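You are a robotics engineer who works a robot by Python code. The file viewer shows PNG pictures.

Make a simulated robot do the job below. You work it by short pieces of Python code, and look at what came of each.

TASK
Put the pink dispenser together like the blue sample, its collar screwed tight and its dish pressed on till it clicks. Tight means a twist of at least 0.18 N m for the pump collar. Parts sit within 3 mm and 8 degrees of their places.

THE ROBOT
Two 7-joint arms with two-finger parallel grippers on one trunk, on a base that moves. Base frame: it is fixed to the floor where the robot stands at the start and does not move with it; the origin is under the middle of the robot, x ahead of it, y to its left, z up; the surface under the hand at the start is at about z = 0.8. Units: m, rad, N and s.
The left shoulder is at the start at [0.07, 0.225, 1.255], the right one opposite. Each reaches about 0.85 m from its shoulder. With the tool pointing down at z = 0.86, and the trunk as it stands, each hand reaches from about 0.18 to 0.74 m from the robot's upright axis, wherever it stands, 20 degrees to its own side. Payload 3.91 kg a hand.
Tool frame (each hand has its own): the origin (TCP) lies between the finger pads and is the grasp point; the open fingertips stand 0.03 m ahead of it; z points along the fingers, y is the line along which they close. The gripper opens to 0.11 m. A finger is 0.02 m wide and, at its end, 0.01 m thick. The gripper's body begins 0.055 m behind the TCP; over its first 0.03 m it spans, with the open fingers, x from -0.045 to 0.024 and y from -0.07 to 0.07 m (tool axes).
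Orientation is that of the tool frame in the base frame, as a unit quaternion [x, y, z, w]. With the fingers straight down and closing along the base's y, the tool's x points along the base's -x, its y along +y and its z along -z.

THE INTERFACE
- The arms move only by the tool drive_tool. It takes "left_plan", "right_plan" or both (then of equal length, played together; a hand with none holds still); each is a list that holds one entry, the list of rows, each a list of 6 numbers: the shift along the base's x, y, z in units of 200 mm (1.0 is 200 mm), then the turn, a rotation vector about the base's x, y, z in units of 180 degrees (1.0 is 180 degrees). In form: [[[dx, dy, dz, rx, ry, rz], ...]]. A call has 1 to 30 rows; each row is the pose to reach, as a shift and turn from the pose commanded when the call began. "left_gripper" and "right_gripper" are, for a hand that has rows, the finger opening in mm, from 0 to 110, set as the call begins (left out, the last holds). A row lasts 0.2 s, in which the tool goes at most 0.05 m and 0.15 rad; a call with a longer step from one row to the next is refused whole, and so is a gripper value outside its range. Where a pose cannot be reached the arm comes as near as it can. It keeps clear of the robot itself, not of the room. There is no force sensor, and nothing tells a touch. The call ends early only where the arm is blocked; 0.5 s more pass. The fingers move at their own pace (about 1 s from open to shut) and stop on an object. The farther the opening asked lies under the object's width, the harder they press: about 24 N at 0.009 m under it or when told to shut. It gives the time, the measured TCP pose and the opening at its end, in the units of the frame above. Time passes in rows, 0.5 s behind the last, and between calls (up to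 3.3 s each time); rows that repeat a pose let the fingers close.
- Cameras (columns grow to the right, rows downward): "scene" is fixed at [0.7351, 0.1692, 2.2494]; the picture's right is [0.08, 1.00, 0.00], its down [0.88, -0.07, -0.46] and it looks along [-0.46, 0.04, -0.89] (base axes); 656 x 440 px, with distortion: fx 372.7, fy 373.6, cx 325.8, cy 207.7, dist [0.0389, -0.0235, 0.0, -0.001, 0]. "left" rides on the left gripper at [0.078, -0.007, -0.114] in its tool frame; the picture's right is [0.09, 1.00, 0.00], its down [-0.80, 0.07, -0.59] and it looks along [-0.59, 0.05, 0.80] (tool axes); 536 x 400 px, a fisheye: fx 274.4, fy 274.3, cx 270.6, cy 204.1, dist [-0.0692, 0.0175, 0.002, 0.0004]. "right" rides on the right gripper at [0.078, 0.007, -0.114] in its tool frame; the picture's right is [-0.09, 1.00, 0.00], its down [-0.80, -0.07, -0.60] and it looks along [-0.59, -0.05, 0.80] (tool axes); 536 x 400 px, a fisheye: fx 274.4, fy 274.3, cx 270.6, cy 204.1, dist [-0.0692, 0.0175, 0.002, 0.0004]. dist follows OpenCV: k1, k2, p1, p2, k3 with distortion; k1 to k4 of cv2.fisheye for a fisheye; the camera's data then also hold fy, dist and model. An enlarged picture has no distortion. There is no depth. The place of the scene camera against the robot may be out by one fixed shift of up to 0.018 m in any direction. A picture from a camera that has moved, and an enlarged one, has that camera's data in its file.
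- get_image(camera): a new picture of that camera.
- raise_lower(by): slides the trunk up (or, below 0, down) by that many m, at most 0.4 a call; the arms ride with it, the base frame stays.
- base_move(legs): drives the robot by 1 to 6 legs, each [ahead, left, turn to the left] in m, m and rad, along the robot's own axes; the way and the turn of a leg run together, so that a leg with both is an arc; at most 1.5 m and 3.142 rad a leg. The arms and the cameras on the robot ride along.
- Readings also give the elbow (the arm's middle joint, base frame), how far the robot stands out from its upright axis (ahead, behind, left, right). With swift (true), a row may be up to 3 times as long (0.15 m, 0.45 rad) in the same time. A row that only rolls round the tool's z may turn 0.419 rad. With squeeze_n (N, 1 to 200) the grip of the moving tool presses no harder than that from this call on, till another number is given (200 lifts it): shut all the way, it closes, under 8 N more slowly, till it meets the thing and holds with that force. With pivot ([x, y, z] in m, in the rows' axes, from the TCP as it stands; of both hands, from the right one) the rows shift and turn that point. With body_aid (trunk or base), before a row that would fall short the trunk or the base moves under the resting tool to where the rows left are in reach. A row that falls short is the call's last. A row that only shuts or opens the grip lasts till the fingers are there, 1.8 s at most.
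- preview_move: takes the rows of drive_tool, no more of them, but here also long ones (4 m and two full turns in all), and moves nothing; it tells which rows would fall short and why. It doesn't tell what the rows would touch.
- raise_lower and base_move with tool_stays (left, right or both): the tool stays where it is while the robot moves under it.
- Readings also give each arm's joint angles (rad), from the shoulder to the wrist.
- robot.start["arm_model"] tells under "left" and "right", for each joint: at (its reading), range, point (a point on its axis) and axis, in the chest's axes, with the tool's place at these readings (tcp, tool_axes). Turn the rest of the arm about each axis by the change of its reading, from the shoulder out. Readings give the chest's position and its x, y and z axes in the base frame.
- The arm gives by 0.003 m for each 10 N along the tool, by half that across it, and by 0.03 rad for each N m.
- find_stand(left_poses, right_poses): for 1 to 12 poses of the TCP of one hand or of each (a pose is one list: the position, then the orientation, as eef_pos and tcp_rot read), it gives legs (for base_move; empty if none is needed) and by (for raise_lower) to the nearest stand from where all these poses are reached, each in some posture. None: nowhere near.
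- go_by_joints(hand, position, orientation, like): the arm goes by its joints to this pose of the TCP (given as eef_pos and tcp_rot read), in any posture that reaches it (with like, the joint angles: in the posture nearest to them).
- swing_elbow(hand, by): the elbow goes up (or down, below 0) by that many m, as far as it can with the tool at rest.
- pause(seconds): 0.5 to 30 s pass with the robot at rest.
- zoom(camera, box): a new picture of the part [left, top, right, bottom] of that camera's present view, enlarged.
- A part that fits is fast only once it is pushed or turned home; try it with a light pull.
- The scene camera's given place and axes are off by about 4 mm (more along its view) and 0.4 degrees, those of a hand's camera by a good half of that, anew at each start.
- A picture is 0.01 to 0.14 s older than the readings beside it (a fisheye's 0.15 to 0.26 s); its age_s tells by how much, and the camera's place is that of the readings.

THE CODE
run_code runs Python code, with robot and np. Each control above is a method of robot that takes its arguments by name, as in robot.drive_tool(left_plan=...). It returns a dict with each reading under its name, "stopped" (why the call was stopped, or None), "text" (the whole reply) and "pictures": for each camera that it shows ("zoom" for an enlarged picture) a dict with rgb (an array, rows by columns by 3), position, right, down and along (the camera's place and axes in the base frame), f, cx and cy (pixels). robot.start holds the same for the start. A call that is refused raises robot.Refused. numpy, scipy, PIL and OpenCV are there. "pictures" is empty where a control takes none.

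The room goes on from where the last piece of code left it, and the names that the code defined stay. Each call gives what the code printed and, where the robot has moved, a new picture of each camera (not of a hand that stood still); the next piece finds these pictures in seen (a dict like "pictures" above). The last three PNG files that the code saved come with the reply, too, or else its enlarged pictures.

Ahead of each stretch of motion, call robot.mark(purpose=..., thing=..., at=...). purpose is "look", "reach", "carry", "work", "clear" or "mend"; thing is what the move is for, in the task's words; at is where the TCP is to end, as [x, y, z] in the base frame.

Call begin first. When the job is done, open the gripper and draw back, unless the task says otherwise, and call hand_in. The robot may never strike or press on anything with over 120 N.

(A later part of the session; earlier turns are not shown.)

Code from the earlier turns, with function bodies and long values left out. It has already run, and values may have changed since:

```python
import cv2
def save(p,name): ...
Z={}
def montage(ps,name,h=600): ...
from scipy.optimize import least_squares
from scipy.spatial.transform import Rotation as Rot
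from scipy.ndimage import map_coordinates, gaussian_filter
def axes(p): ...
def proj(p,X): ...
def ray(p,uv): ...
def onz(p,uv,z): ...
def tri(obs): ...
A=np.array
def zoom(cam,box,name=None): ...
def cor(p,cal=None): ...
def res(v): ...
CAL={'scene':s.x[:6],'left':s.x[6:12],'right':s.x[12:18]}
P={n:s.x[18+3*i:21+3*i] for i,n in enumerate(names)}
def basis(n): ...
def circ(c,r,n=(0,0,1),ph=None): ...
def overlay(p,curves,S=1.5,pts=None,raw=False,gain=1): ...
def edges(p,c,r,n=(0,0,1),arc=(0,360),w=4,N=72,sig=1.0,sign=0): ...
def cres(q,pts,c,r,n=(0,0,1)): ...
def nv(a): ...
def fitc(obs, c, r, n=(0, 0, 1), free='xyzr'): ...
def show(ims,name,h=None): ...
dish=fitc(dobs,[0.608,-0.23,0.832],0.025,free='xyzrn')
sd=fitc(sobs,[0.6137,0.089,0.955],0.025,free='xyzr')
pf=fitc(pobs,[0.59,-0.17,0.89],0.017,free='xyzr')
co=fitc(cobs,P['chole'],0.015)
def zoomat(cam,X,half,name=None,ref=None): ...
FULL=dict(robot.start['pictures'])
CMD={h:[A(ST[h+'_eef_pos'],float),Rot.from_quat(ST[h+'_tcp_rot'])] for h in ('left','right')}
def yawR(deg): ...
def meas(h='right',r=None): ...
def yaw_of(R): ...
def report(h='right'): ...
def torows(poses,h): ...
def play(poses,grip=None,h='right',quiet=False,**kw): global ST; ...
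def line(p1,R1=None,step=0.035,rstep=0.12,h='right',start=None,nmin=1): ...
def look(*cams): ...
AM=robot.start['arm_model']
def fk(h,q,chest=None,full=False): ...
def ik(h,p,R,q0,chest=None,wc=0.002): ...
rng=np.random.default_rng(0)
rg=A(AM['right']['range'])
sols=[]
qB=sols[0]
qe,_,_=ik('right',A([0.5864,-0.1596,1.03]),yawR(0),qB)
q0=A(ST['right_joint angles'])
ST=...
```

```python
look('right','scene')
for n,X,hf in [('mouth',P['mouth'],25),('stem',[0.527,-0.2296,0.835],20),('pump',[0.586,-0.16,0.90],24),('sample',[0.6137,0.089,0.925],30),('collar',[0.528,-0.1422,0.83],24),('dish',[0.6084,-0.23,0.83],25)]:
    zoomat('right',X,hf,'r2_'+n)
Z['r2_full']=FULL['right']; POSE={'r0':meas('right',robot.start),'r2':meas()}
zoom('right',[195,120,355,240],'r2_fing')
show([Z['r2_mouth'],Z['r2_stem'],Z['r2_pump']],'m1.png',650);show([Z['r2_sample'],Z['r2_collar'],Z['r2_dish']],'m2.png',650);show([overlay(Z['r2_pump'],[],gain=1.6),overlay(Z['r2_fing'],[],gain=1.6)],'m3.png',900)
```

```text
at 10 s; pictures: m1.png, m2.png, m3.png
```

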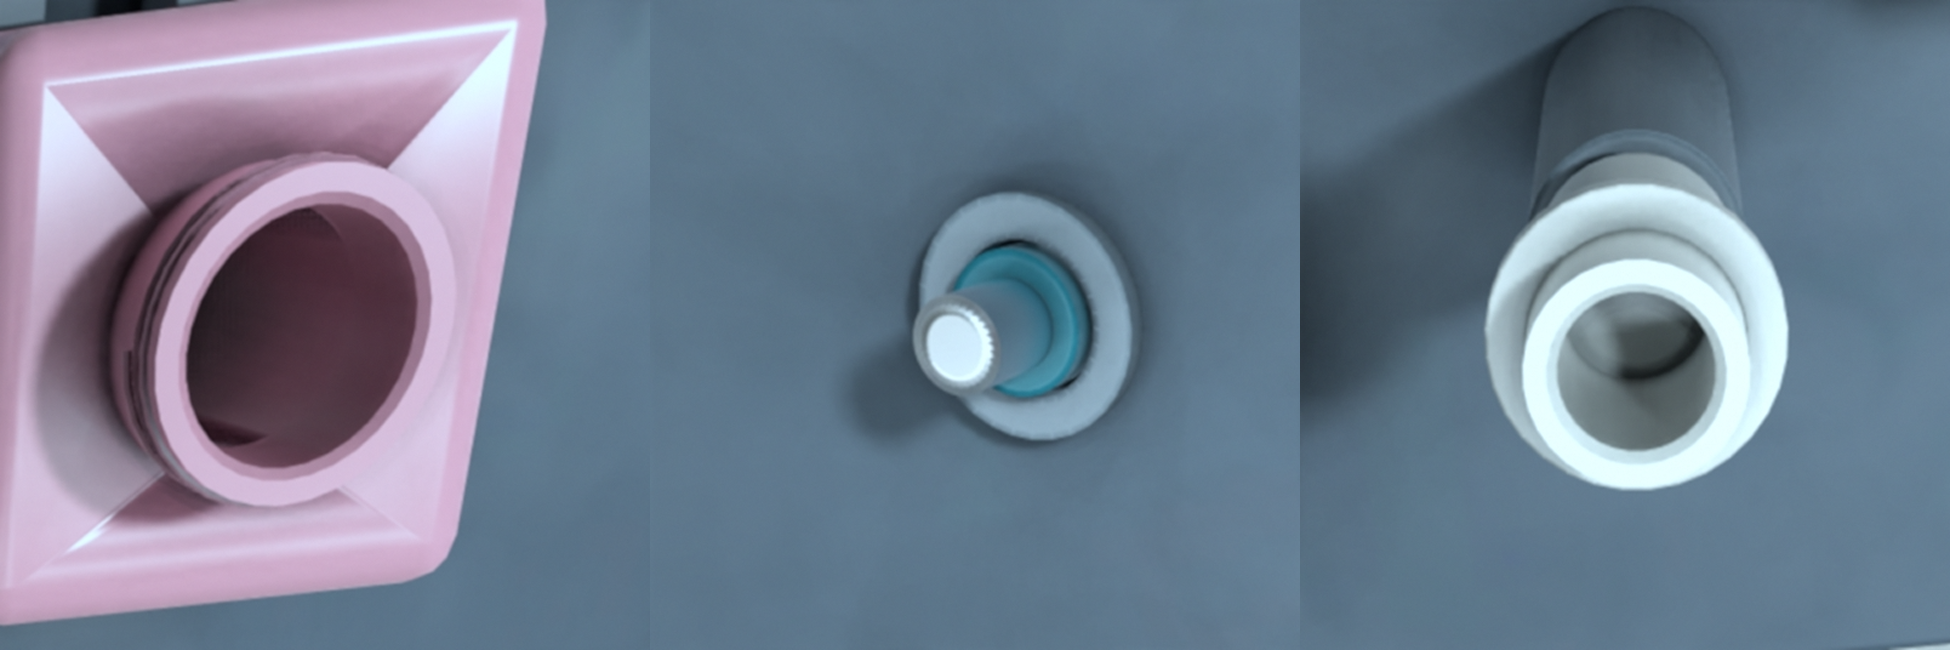

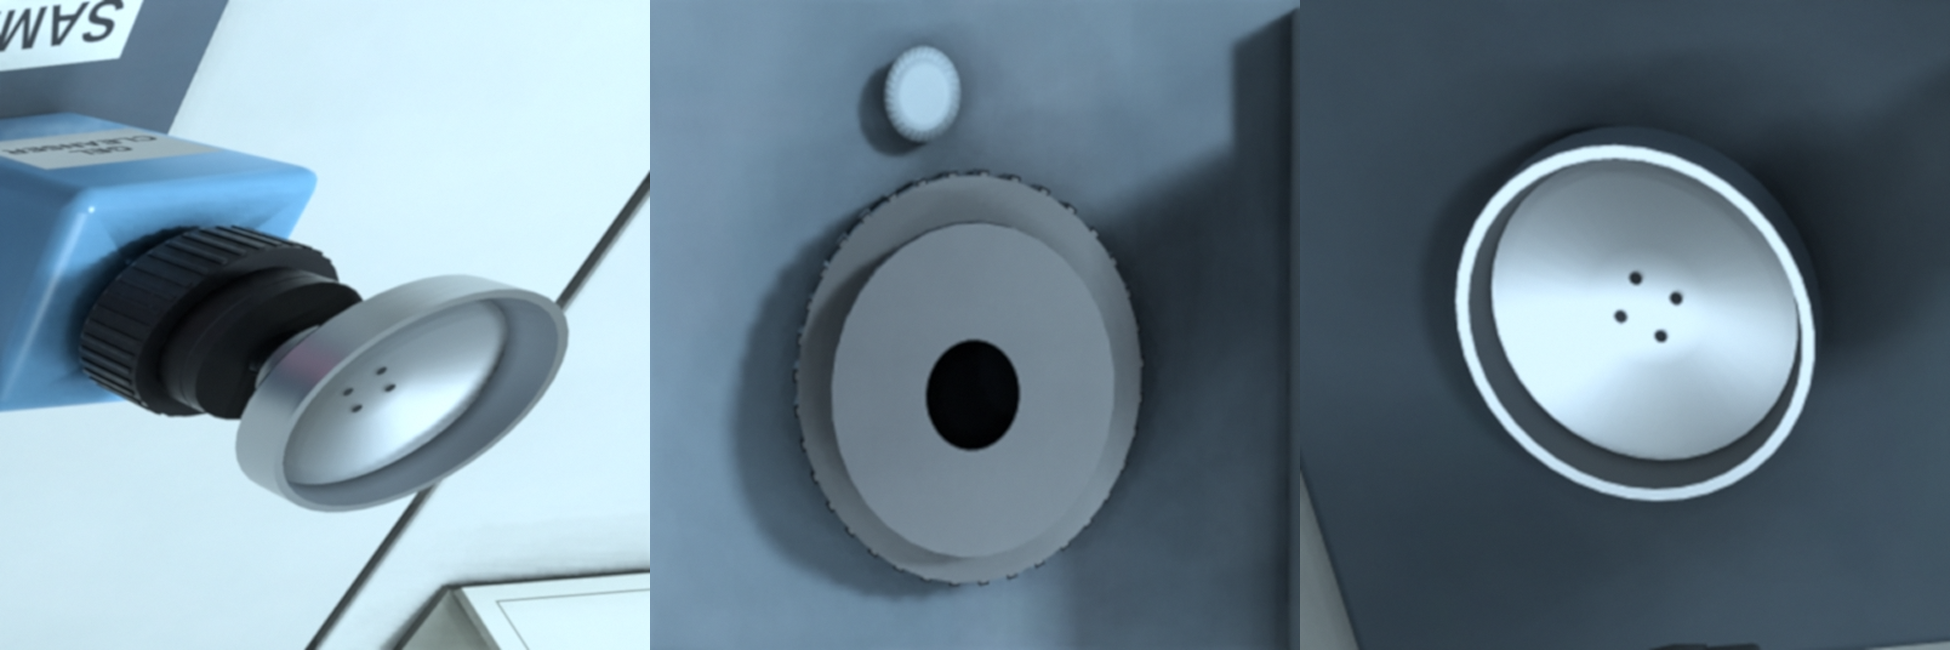

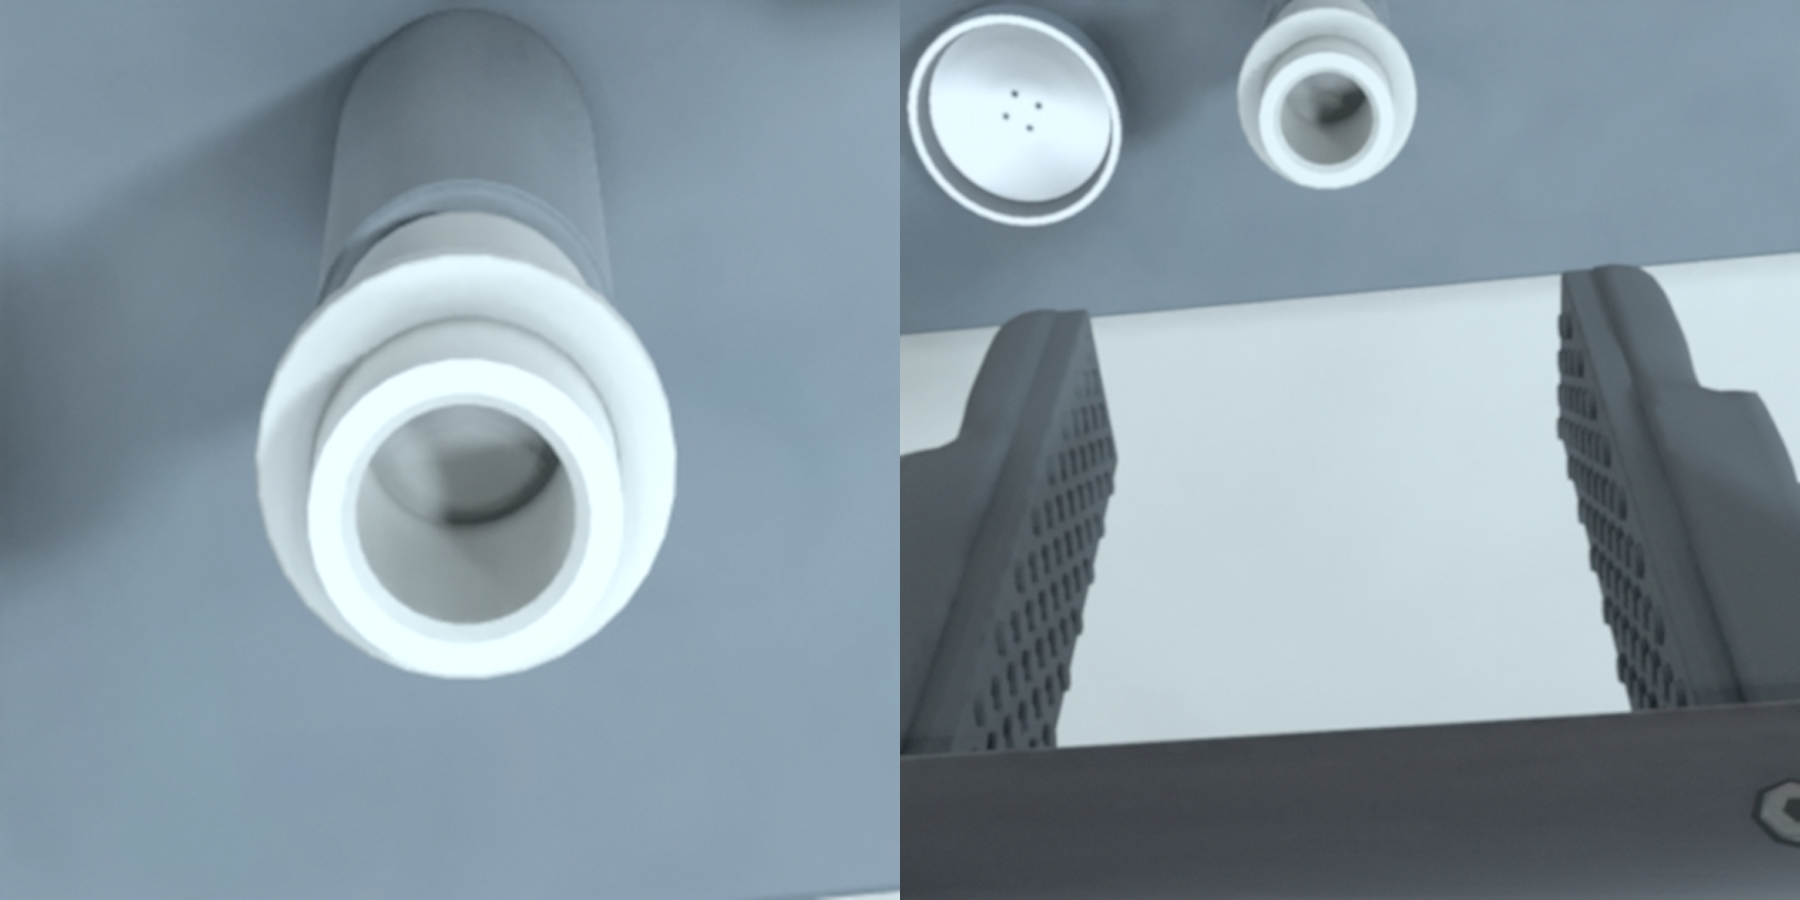

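```python
k65=650/536
def ell(pts):
    return A(pts,float)
# 2D ellipse refinement from rough extreme points
def refine(p,pts,w=4,sign=0,arc=None,it=2,sig=1.0):
    pts=A(pts,np.float32); im=gaussian_filter(p['rgb'].astype(float),(sig,sig,0)); H,W=im.shape[:2]
    for k in range(it):
        (cx,cy),(a,b),an=cv2.fitEllipseDirect(pts.astype(np.float32)); an=np.radians(an); Rm=A([[np.cos(an),-np.sin(an)],[np.sin(an),np.cos(an)]])
        ph=np.linspace(0,2*np.pi,90,endpoint=False); uv=(np.c_[a/2*np.cos(ph),b/2*np.sin(ph)])@Rm.T+[cx,cy]
        nn=np.c_[np.cos(ph)/a,np.sin(ph)/b]@Rm.T; nn/=np.linalg.norm(nn,axis=1)[:,None]; ss=np.arange(-w-1,w+1.01,0.25); out=[]
        for u,m in zip(uv,nn):
            L=u+ss[:,None]*m; pr=np.stack([map_coordinates(im[...,c],[L[:,1],L[:,0]],order=1,mode='nearest') for c in range(3)],1)
            d=pr[4:]-pr[:-4]; g=np.linalg.norm(d,axis=1) if sign==0 else sign*d.sum(1); i=np.argmax(g)
            if i<2 or i>len(g)-3: continue
            j=slice(max(0,i-4),i+5); ww=np.maximum(g[j]-0.6*g[i],0); out.append(u+m*(ww@ss[2:-2][j])/ww.sum())
        pts=A(out); w=max(2,w-2)
    return pts
C={'mouth':[P['mouth'].copy(),0.0147],'dish':[dish[0].copy(),0.0229],'sdish':[sd[0].copy(),0.023],'ctop':[co[0].copy(),0.01555],'chole':[co[0].copy(),0.0051],
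   'flange':[pf[0].copy(),0.0149],'ptop':[pf[0]+[0,0,0.008],0.0107],'ring':[A([0.527,-0.2296,0.817]),0.012],'stem':[A([0.527,-0.2296,0.8514]),0.0027]}
def ov(k,names,S=1.2): return overlay(Z[k],[circ(*C[n]) for n in names],S)
show([ov('r2_mouth',['mouth']),ov('r2_stem',['ring','stem']),ov('r2_pump',['flange','ptop'])],'m1.png',650)
show([ov('r2_sample',['sdish']),ov('r2_collar',['ctop','chole']),ov('r2_dish',['dish'])],'m2.png',650)
show([ov('r1_mouth',['mouth']),ov('r1_stem',['ring','stem']),ov('r1_pump',['flange','ptop'])],'m3.png',650)
```

```text
at 10 s; pictures: m1.png, m2.png, m3.png
```

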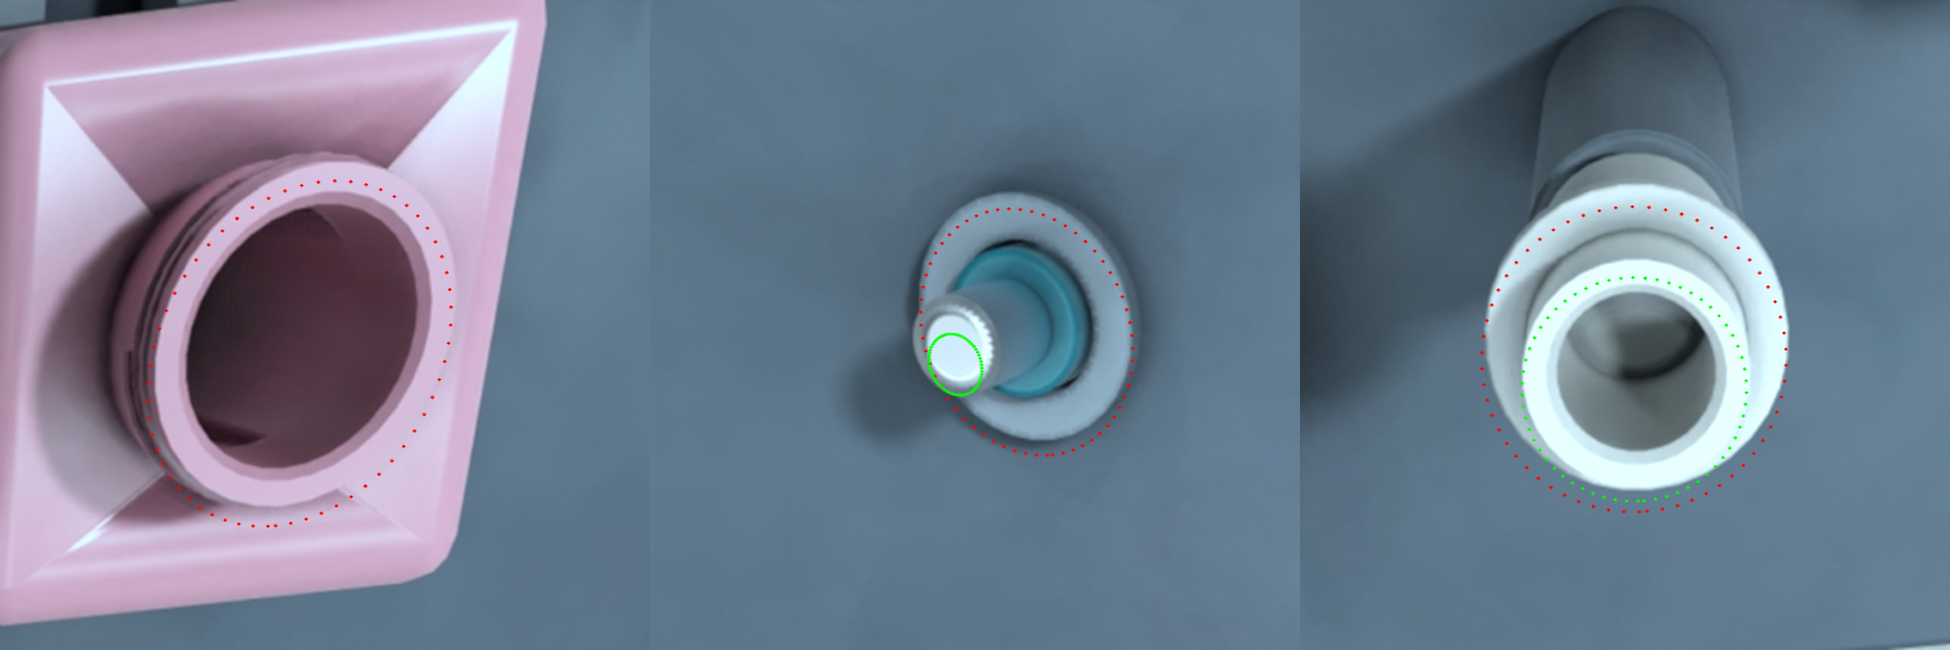

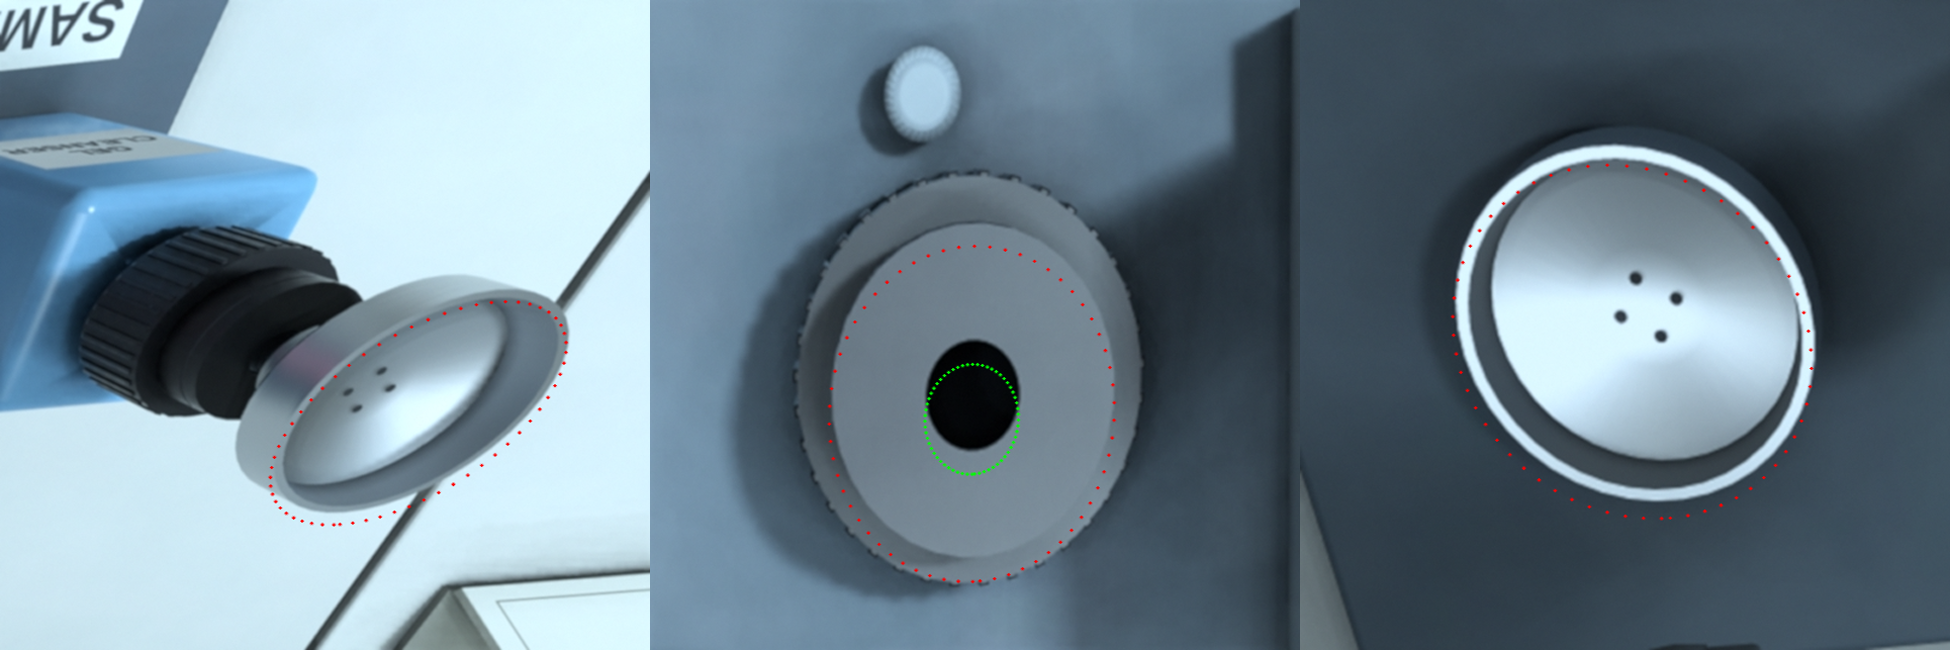

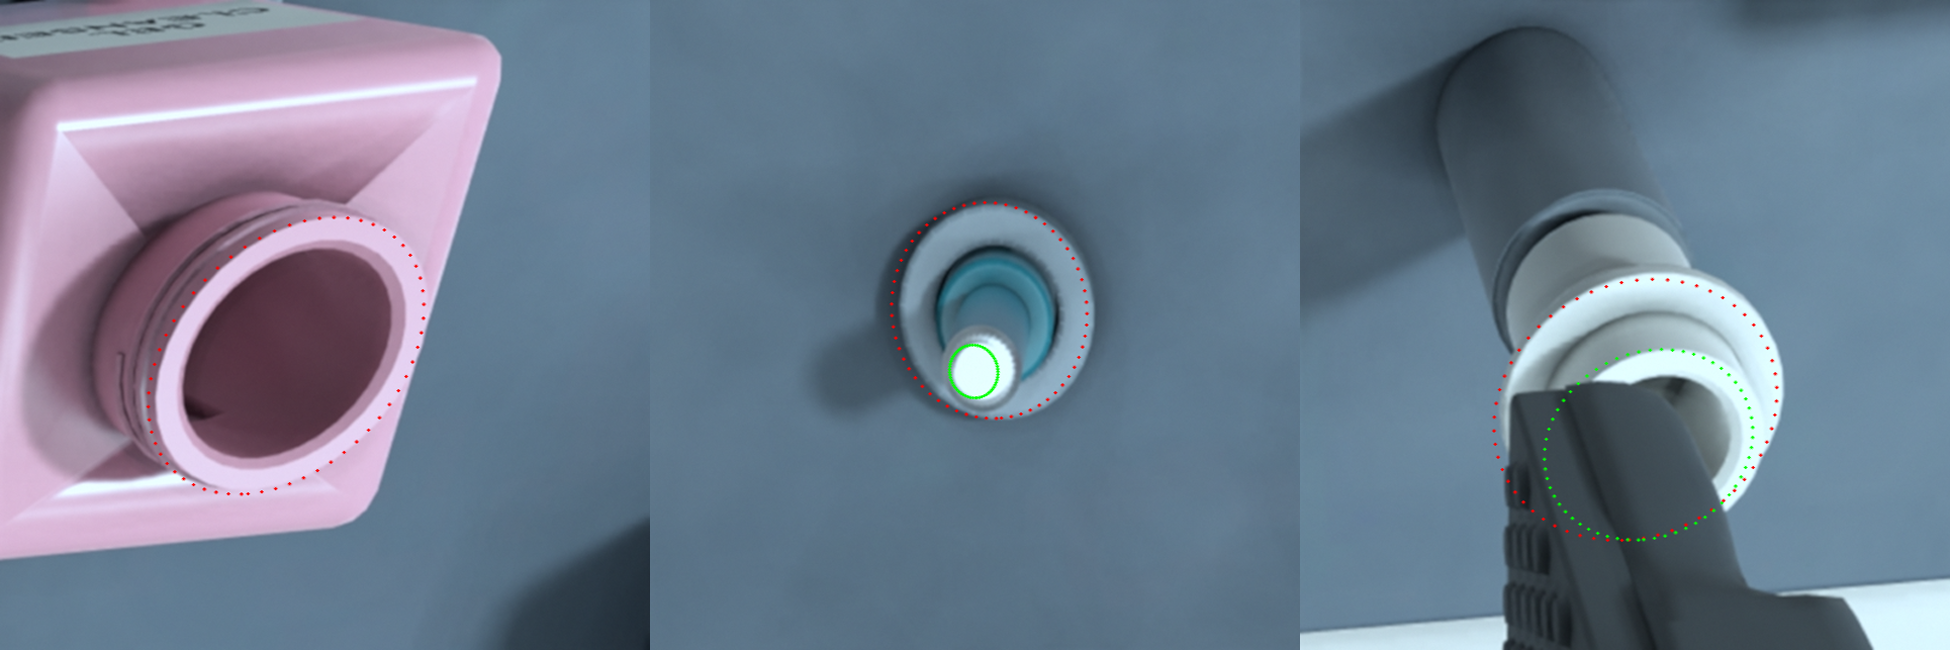

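```python
def snap(p,c,r,n=(0,0,1),arc=(0,360),search=25,sign=0,w=3,N=60,q=None):
    q=q or cor(p); ph=np.radians(np.linspace(arc[0],arc[1],N,endpoint=False))
    uv=proj(q,circ(c,r,n,ph)); t=proj(q,circ(c,r,n,ph+1e-3))-uv; t/=np.linalg.norm(t,axis=1)[:,None]
    nn=np.c_[t[:,1],-t[:,0]]; cc=proj(q,c)[0]; nn*=np.sign(((uv-cc)*nn).sum(1))[:,None]
    g=gaussian_filter(p['rgb'].astype(float).mean(2),1.5); gy,gx=np.gradient(g)
    d=np.arange(-search,search+1); D=np.stack(np.meshgrid(d,d),-1).reshape(-1,2); L=uv[None]+D[:,None]
    gn=map_coordinates(gx,[L[...,1],L[...,0]],order=1)*nn[:,0]+map_coordinates(gy,[L[...,1],L[...,0]],order=1)*nn[:,1]
    gn=abs(gn) if sign==0 else np.maximum(sign*gn,0)
    sh=D[np.argmax(np.sqrt(gn).sum(1))]
    q2=dict(q); q2['cx']=q['cx']+sh[0]; q2['cy']=q['cy']+sh[1]; q2['cam']='none'
    return edges(q2,c,r,n,arc,w,N,sign=sign)
CAL['none']=np.zeros(6)
C['ptop']=[pf[0]+[0,0,0.009],0.0108];C['stem'][1]=0.003
OBS=[]
def add(k,view,name,**kw):
    e=snap(Z[k],*C[name],**kw); OBS.append((k,view,name,e)); return e
for v in ('r2','r1'):
    add(v+'_mouth',v,'mouth',sign=-1);add(v+'_stem',v,'ring',sign=-1);add(v+'_collar',v,'ctop',arc=(120,330));add(v+'_collar',v,'chole',sign=1);add(v+'_dish',v,'dish',sign=-1);add(v+'_sample',v,'sdish')
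add('r2_pump','r2','flange',arc=(60,300),sign=-1);add('r2_pump','r2','ptop',sign=-1)
add('r1_pump','r1','flange',arc=(80,220),sign=-1,search=12);add('r1_pump','r1','ptop',arc=(30,200),sign=-1,search=15)
add('r0_mouth','r0','mouth',sign=-1,search=8);add('r0_stem','r0','ring',sign=-1,search=8);add('r4','r0','ctop',search=8);add('r4','r0','chole',sign=1,search=8);add('r6','r0','dish',sign=-1,search=8);add('r5','r0','sdish',search=8)
add('s2','s','mouth',sign=-1,search=5);add('s1','s','ring',sign=-1,search=5);add('s2','s','ctop',search=5);add('s2','s','chole',sign=1,search=5);add('s5','s','dish',sign=-1,search=5);add('s3','s','sdish',sign=-1,search=5);add('s4','s','flange',sign=-1,search=5);add('s4','s','ptop',sign=-1,search=10)
add('l2','l0','mouth',sign=-1,search=8);add('l1','l0','ring',sign=-1,search=12)
DV={}
def corv(p,view,cal=None,dv=None):
    q=cor(p,cal); d=(dv or DV).get(view)
    if d is None: return q
    q['position']=q['position']+d[3:]; M=Rot.from_rotvec(d[:3]).as_matrix()
    for k in ('right','down','along'): q[k]=M@q[k]
    return q
VS={'r0':(0.002,0.0012),'r1':(0.002,0.0012),'r2':(0.001,0.0003)}
def BA(names,extra=None):
    global CAL
    obs=[o for o in OBS if o[2] in names and len(o[3])>5]; views=list(VS)
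    v0=np.r_[CAL['scene'],CAL['left'],CAL['right'],np.concatenate([DV.get(v,np.zeros(6)) for v in views]),np.concatenate([np.r_[C[n][0],C[n][1]] for n in names])]
    o=18+6*len(views)
    def unpack(v): return {'scene':v[:6],'left':v[6:12],'right':v[12:18],'none':np.zeros(6)},{k:v[18+6*i:24+6*i] for i,k in enumerate(views)},{n:v[o+4*i:o+4*i+4] for i,n in enumerate(names)}
    def f(v):
        cal,dv,c=unpack(v); r=[]
        for k,view,n,e in obs: r.append(cres(corv(Z[k],view,cal,dv),e,c[n][:3],c[n][3])/1.5)
        r+=[v[:3]/0.005,v[3:6]/0.012,v[6:9]/0.003,v[9:12]/0.002,v[12:15]/0.003,v[15:18]/0.002]
        for k in views: r+=[dv[k][:3]/VS[k][0],dv[k][3:]/VS[k][1]]
        for a,b in (('ctop','chole'),):
            if a in c and b in c: r.append((c[a][:3]-c[b][:3])/0.0001)
        if 'flange' in c and 'ptop' in c: r.append((c['flange'][:2]-c['ptop'][:2])/0.00015)
        if 'dish' in c and 'sdish' in c: r.append([(c['dish'][3]-c['sdish'][3])/0.00005])
        if extra: r.append(extra(cal,dv,c))
        return np.concatenate(r)
    s=least_squares(f,v0,loss='soft_l1',x_scale=0.001,max_nfev=15); cal,dv,c=unpack(s.x); CAL=cal; DV.update(dv)
    for n in names: C[n]=[c[n][:3].copy(),c[n][3]]; print(n,np.round(c[n]*1000,2),[(k,round(float(np.median(abs(cres(corv(Z[k],view),e,*C[n])))),1)) for k,view,m,e in obs if m==n])
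    print({k:np.round(v*1000,1) for k,v in CAL.items()});print({k:np.round(v*1000,1) for k,v in DV.items()})
NM=['mouth','ring','ctop','chole','dish','sdish','flange','ptop']
BA(NM)
```

```text
mouth [534.49 -70.73 910.33  14.48] [('r2_mouth', 0.2), ('r1_mouth', 0.3), ('r0_mouth', 0.1), ('s2', 0.2), ('l2', 0.1)]
ring [ 526.28 -229.6   818.67   11.87] [('r2_stem', 0.2), ('r1_stem', 0.1), ('r0_stem', 0.2), ('s1', 0.2), ('l1', 0.2)]
ctop [ 532.32 -142.45  839.33   15.34] [('r2_collar', 0.2), ('r1_collar', 0.1), ('r4', 0.2), ('s2', 0.2)]
chole [ 532.31 -142.43  839.33    5.04] [('r2_collar', 0.1), ('r1_collar', 0.1), ('r4', 0.2), ('s2', 0.1)]
dish [ 607.12 -229.7   833.61   22.86] [('r2_dish', 0.1), ('r1_dish', 0.1), ('r6', 0.1), ('s5', 0.2)]
sdish [612.22  88.91 956.32  22.82] [('r2_sample', 0.1), ('r1_sample', 0.2), ('r5', 0.2), ('s3', 0.1)]
flange [ 585.12 -159.51  906.57   14.78] [('r2_pump', 0.4), ('r1_pump', 0.3), ('s4', 0.3)]
ptop [ 585.15 -159.59  916.66   10.76] [('r2_pump', 0.3), ('r1_pump', 0.2), ('s4', 0.3)]
{'scene': array([ 0.5,  4. , -2.1,  2.7,  2.9,  9.9]), 'left': array([ 2.4, -0.5, -0.3,  0.3, -1.4, -1.8]), 'right': array([-0.8, -2.2, -2.6, -0.1,  1.8,  1.5]), 'none': array([0., 0., 0., 0., 0., 0.])}
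{'r0': array([-0.2,  1.3,  0.8, -0.7,  0.8, -0.7]), 'r1': array([-0.8,  0.7, -0.4, -1. , -0.2,  0.5]), 'r2': array([-0.1, -0.6, -0. ,  0.1, -0. ,  0. ])}
at 10 s; pictures: none, as the robot has not moved
```

```python
def intool(p,pose=None):
    # camera in tool frame (nominal mount from many digits + correction)
    q=cor(p); pos,R=pose or meas(); o=dict(q); o['position']=R.inv().apply(q['position']-pos)
    for k in ('right','down','along'): o[k]=R.inv().apply(q[k])
    o['cam']='none'; return o
qt=intool(Z['r2_fing'],POSE['r2']); print(qt['position'],qt['right'],qt['down'],qt['along'])
for uv in [(188,311),(217,462),(662,272),(658,435)]: print(onz(qt,A(uv)/(900/536)-0.2,0.03)*1000)
def cv(k,view): 
    q=corv(Z[k],view); q['cam']='none'; return q
c=C['ptop'][0]
prof=[(0.9166,0.01076),(0.9066,0.01076),(0.9066,0.0148),(0.9166,0.0083),(0.9156,0.0074),(0.8966,0.0074),(0.885,0.0108),(0.885,0.0135),(0.811,0.0135)]
cs=[circ([c[0],c[1],z],r) for z,r in prof]
show([overlay(cv('r2_pump','r2'),cs,1.7),overlay(cv('r1_pump','r1'),cs,1.7)],'m1.png')
show([overlay(cv('r0_pump','r0'),cs,1.7),overlay(cv('s4','s'),cs,1.7)],'m2.png',800)
```

```text
[ 0.0755  0.0065 -0.1152] [-0.0893  0.996   0.0043] [-0.8017 -0.0693 -0.5937] [-0.591  -0.0565  0.8047]
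[  9.1578 -26.1791  30.    ]
[-10.3359 -26.3846  30.    ]
[ 9.2064 25.8642 30.    ]
[-11.1692  25.5877  30.    ]
at 10 s; pictures: m1.png, m2.png
```

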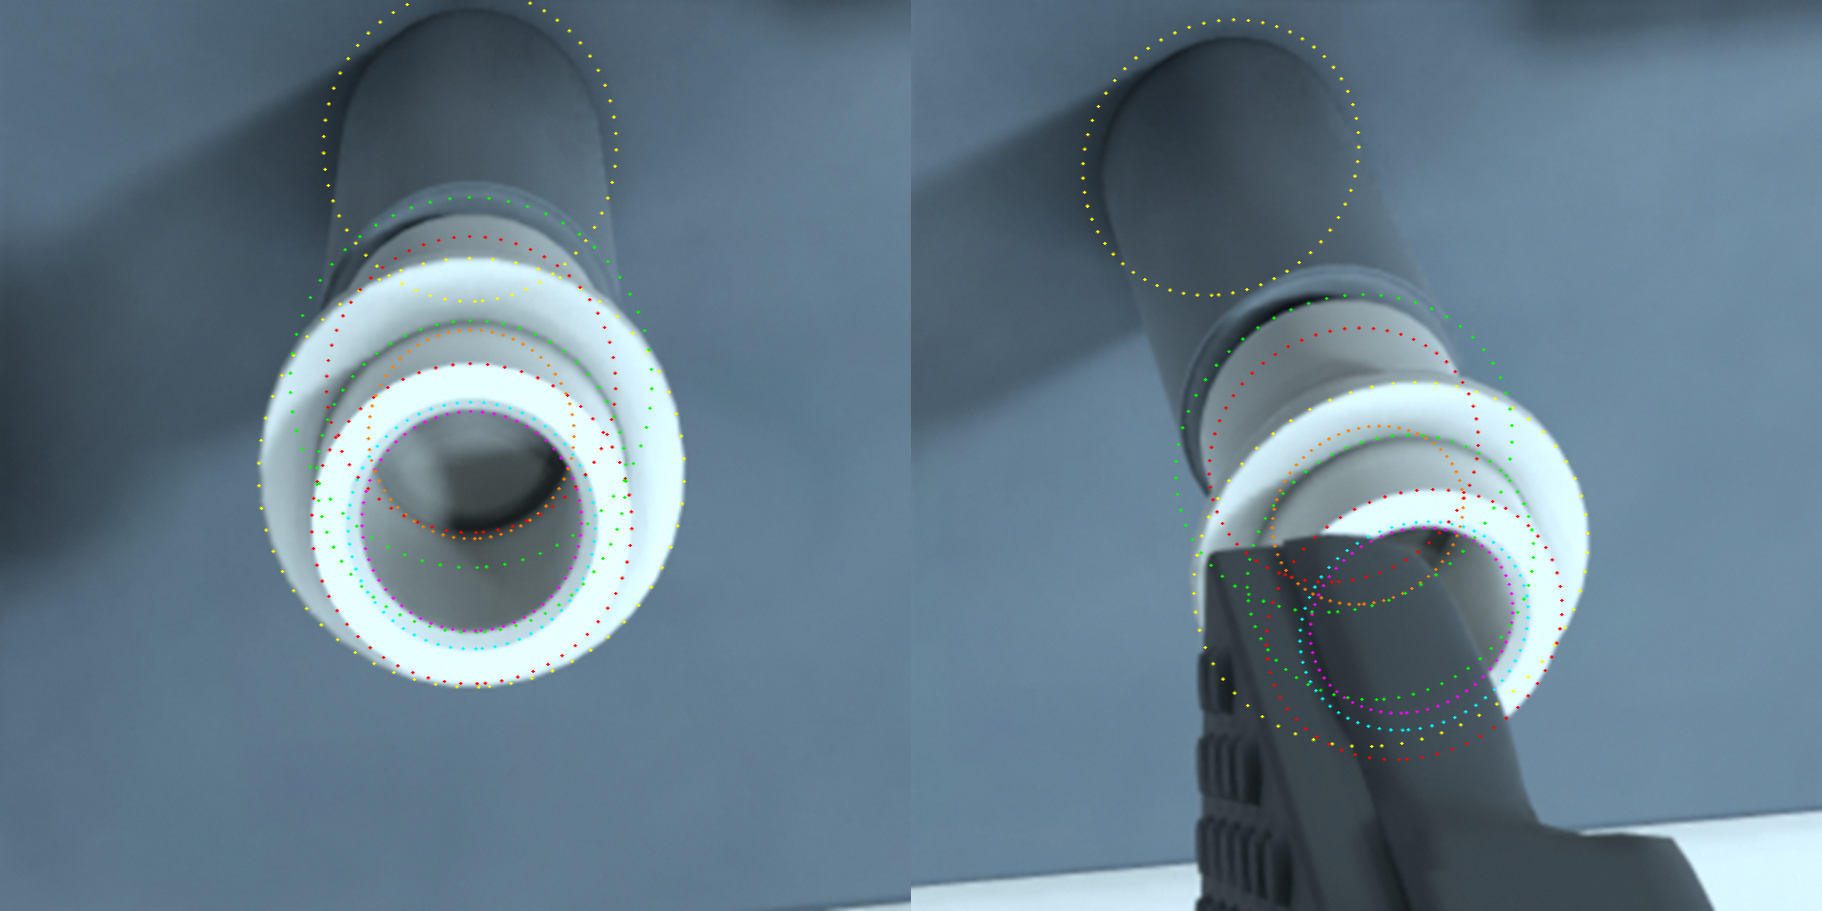

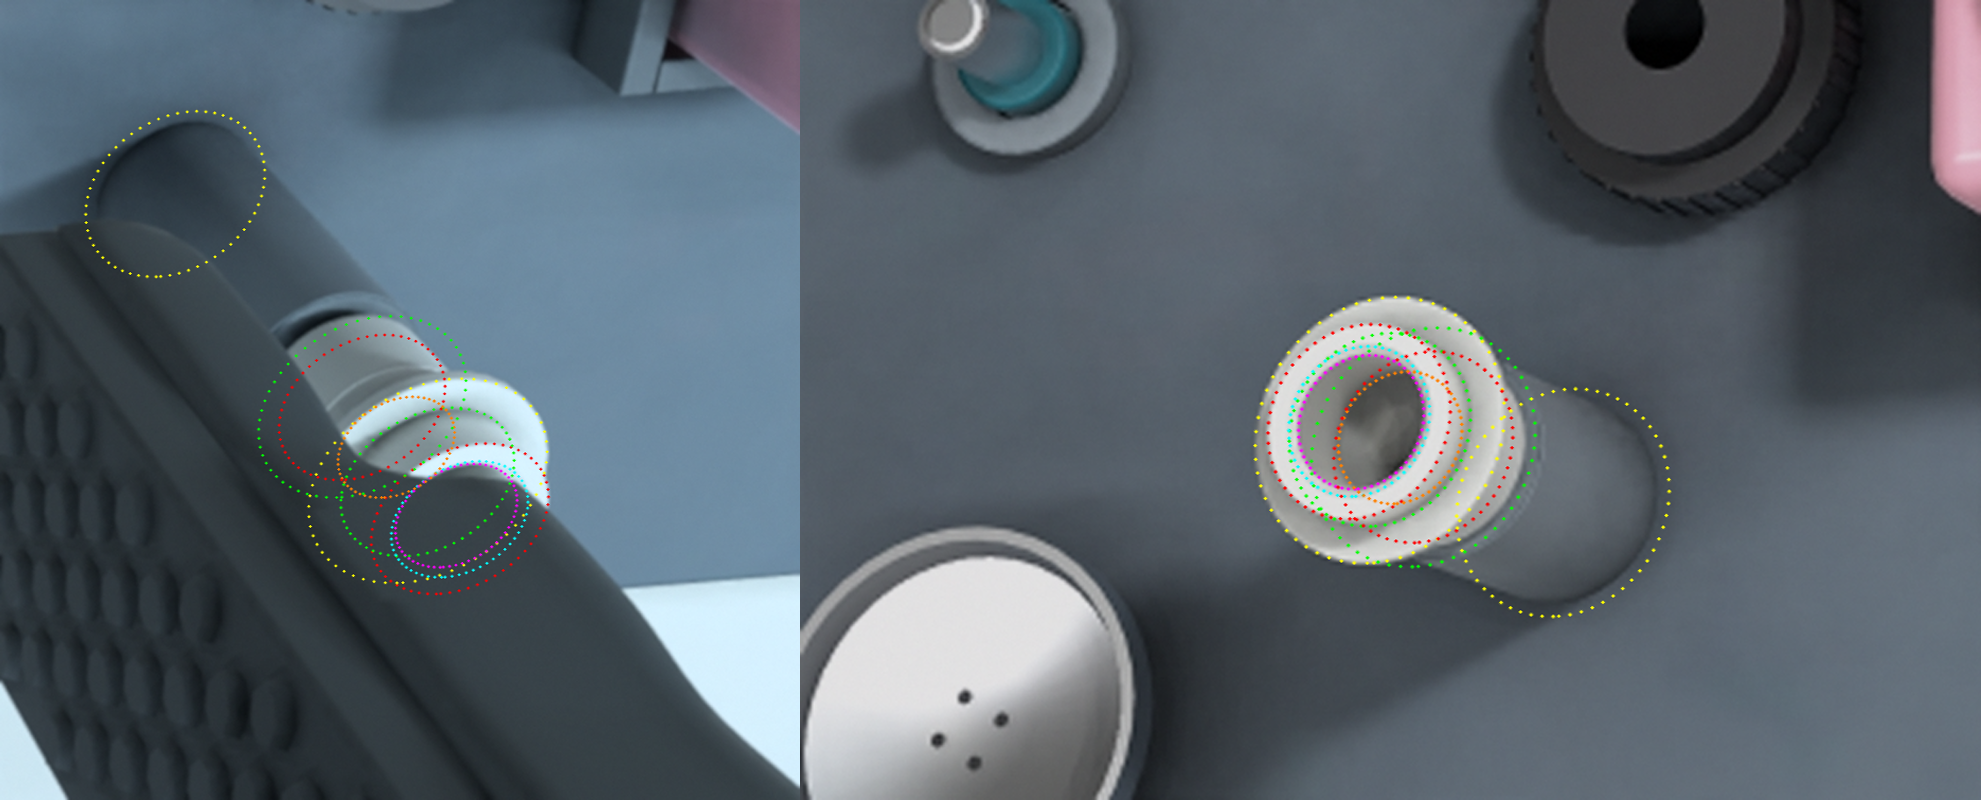

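```python
def goto(p,R=None,grip=None,comp=True,**kw):
    # aim so that the measured pose lands on p, R (uses the present offset)
    pm,Rm=meas(); dp=CMD['right'][0]-pm if comp else 0; 
    R=R if R is not None else CMD['right'][1]
    lk={k:kw.pop(k) for k in ('step','rstep','nmin') if k in kw}
    return play(line(A(p)+dp,R,**lk),grip=grip,**kw)
robot.mark(purpose='reach',thing='pump body',at=[0.5851,-0.1596,0.939])
goto([0.5851,-0.1596,0.9395],Rot.from_rotvec([-0.003,0,0])*yawR(0),grip=40,step=0.03)
look('right')
zoomat('right',C['flange'][0],40,'r3_pump');zoomat('right',C['mouth'][0],36,'r3_mouth');zoomat('right',C['ring'][0],20,'r3_stem');zoomat('right',C['ctop'][0],30,'r3_collar');zoomat('right',C['dish'][0],34,'r3_dish');zoomat('right',C['sdish'][0]-[0,0,0.025],36,'r3_sample')
POSE['r3']=meas()
show([ov('r3_pump',['flange','ptop'],1.5),ov('r3_mouth',['mouth'],1.5)],'m1.png');show([ov('r3_sample',['sdish'],1.5),ov('r3_dish',['dish'],1.5)],'m2.png');show([ov('r3_stem',['ring'],1.5),ov('r3_collar',['ctop','chole'],1.5)],'m3.png')
```

```text
t=11.2 stop=None pos=[ 0.5855 -0.1599  0.9411] err_mm=[-0.8  0.   1.2] roterr=[ 0.005  0.004 -0.002] yaw=-0.11 w=0.0399 q=[1.777, 0.353, -2.14, 1.234, -1.154, 0.342, 2.471]
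at 11 s; pictures: scene, right, m1.png, m2.png, m3.png
```

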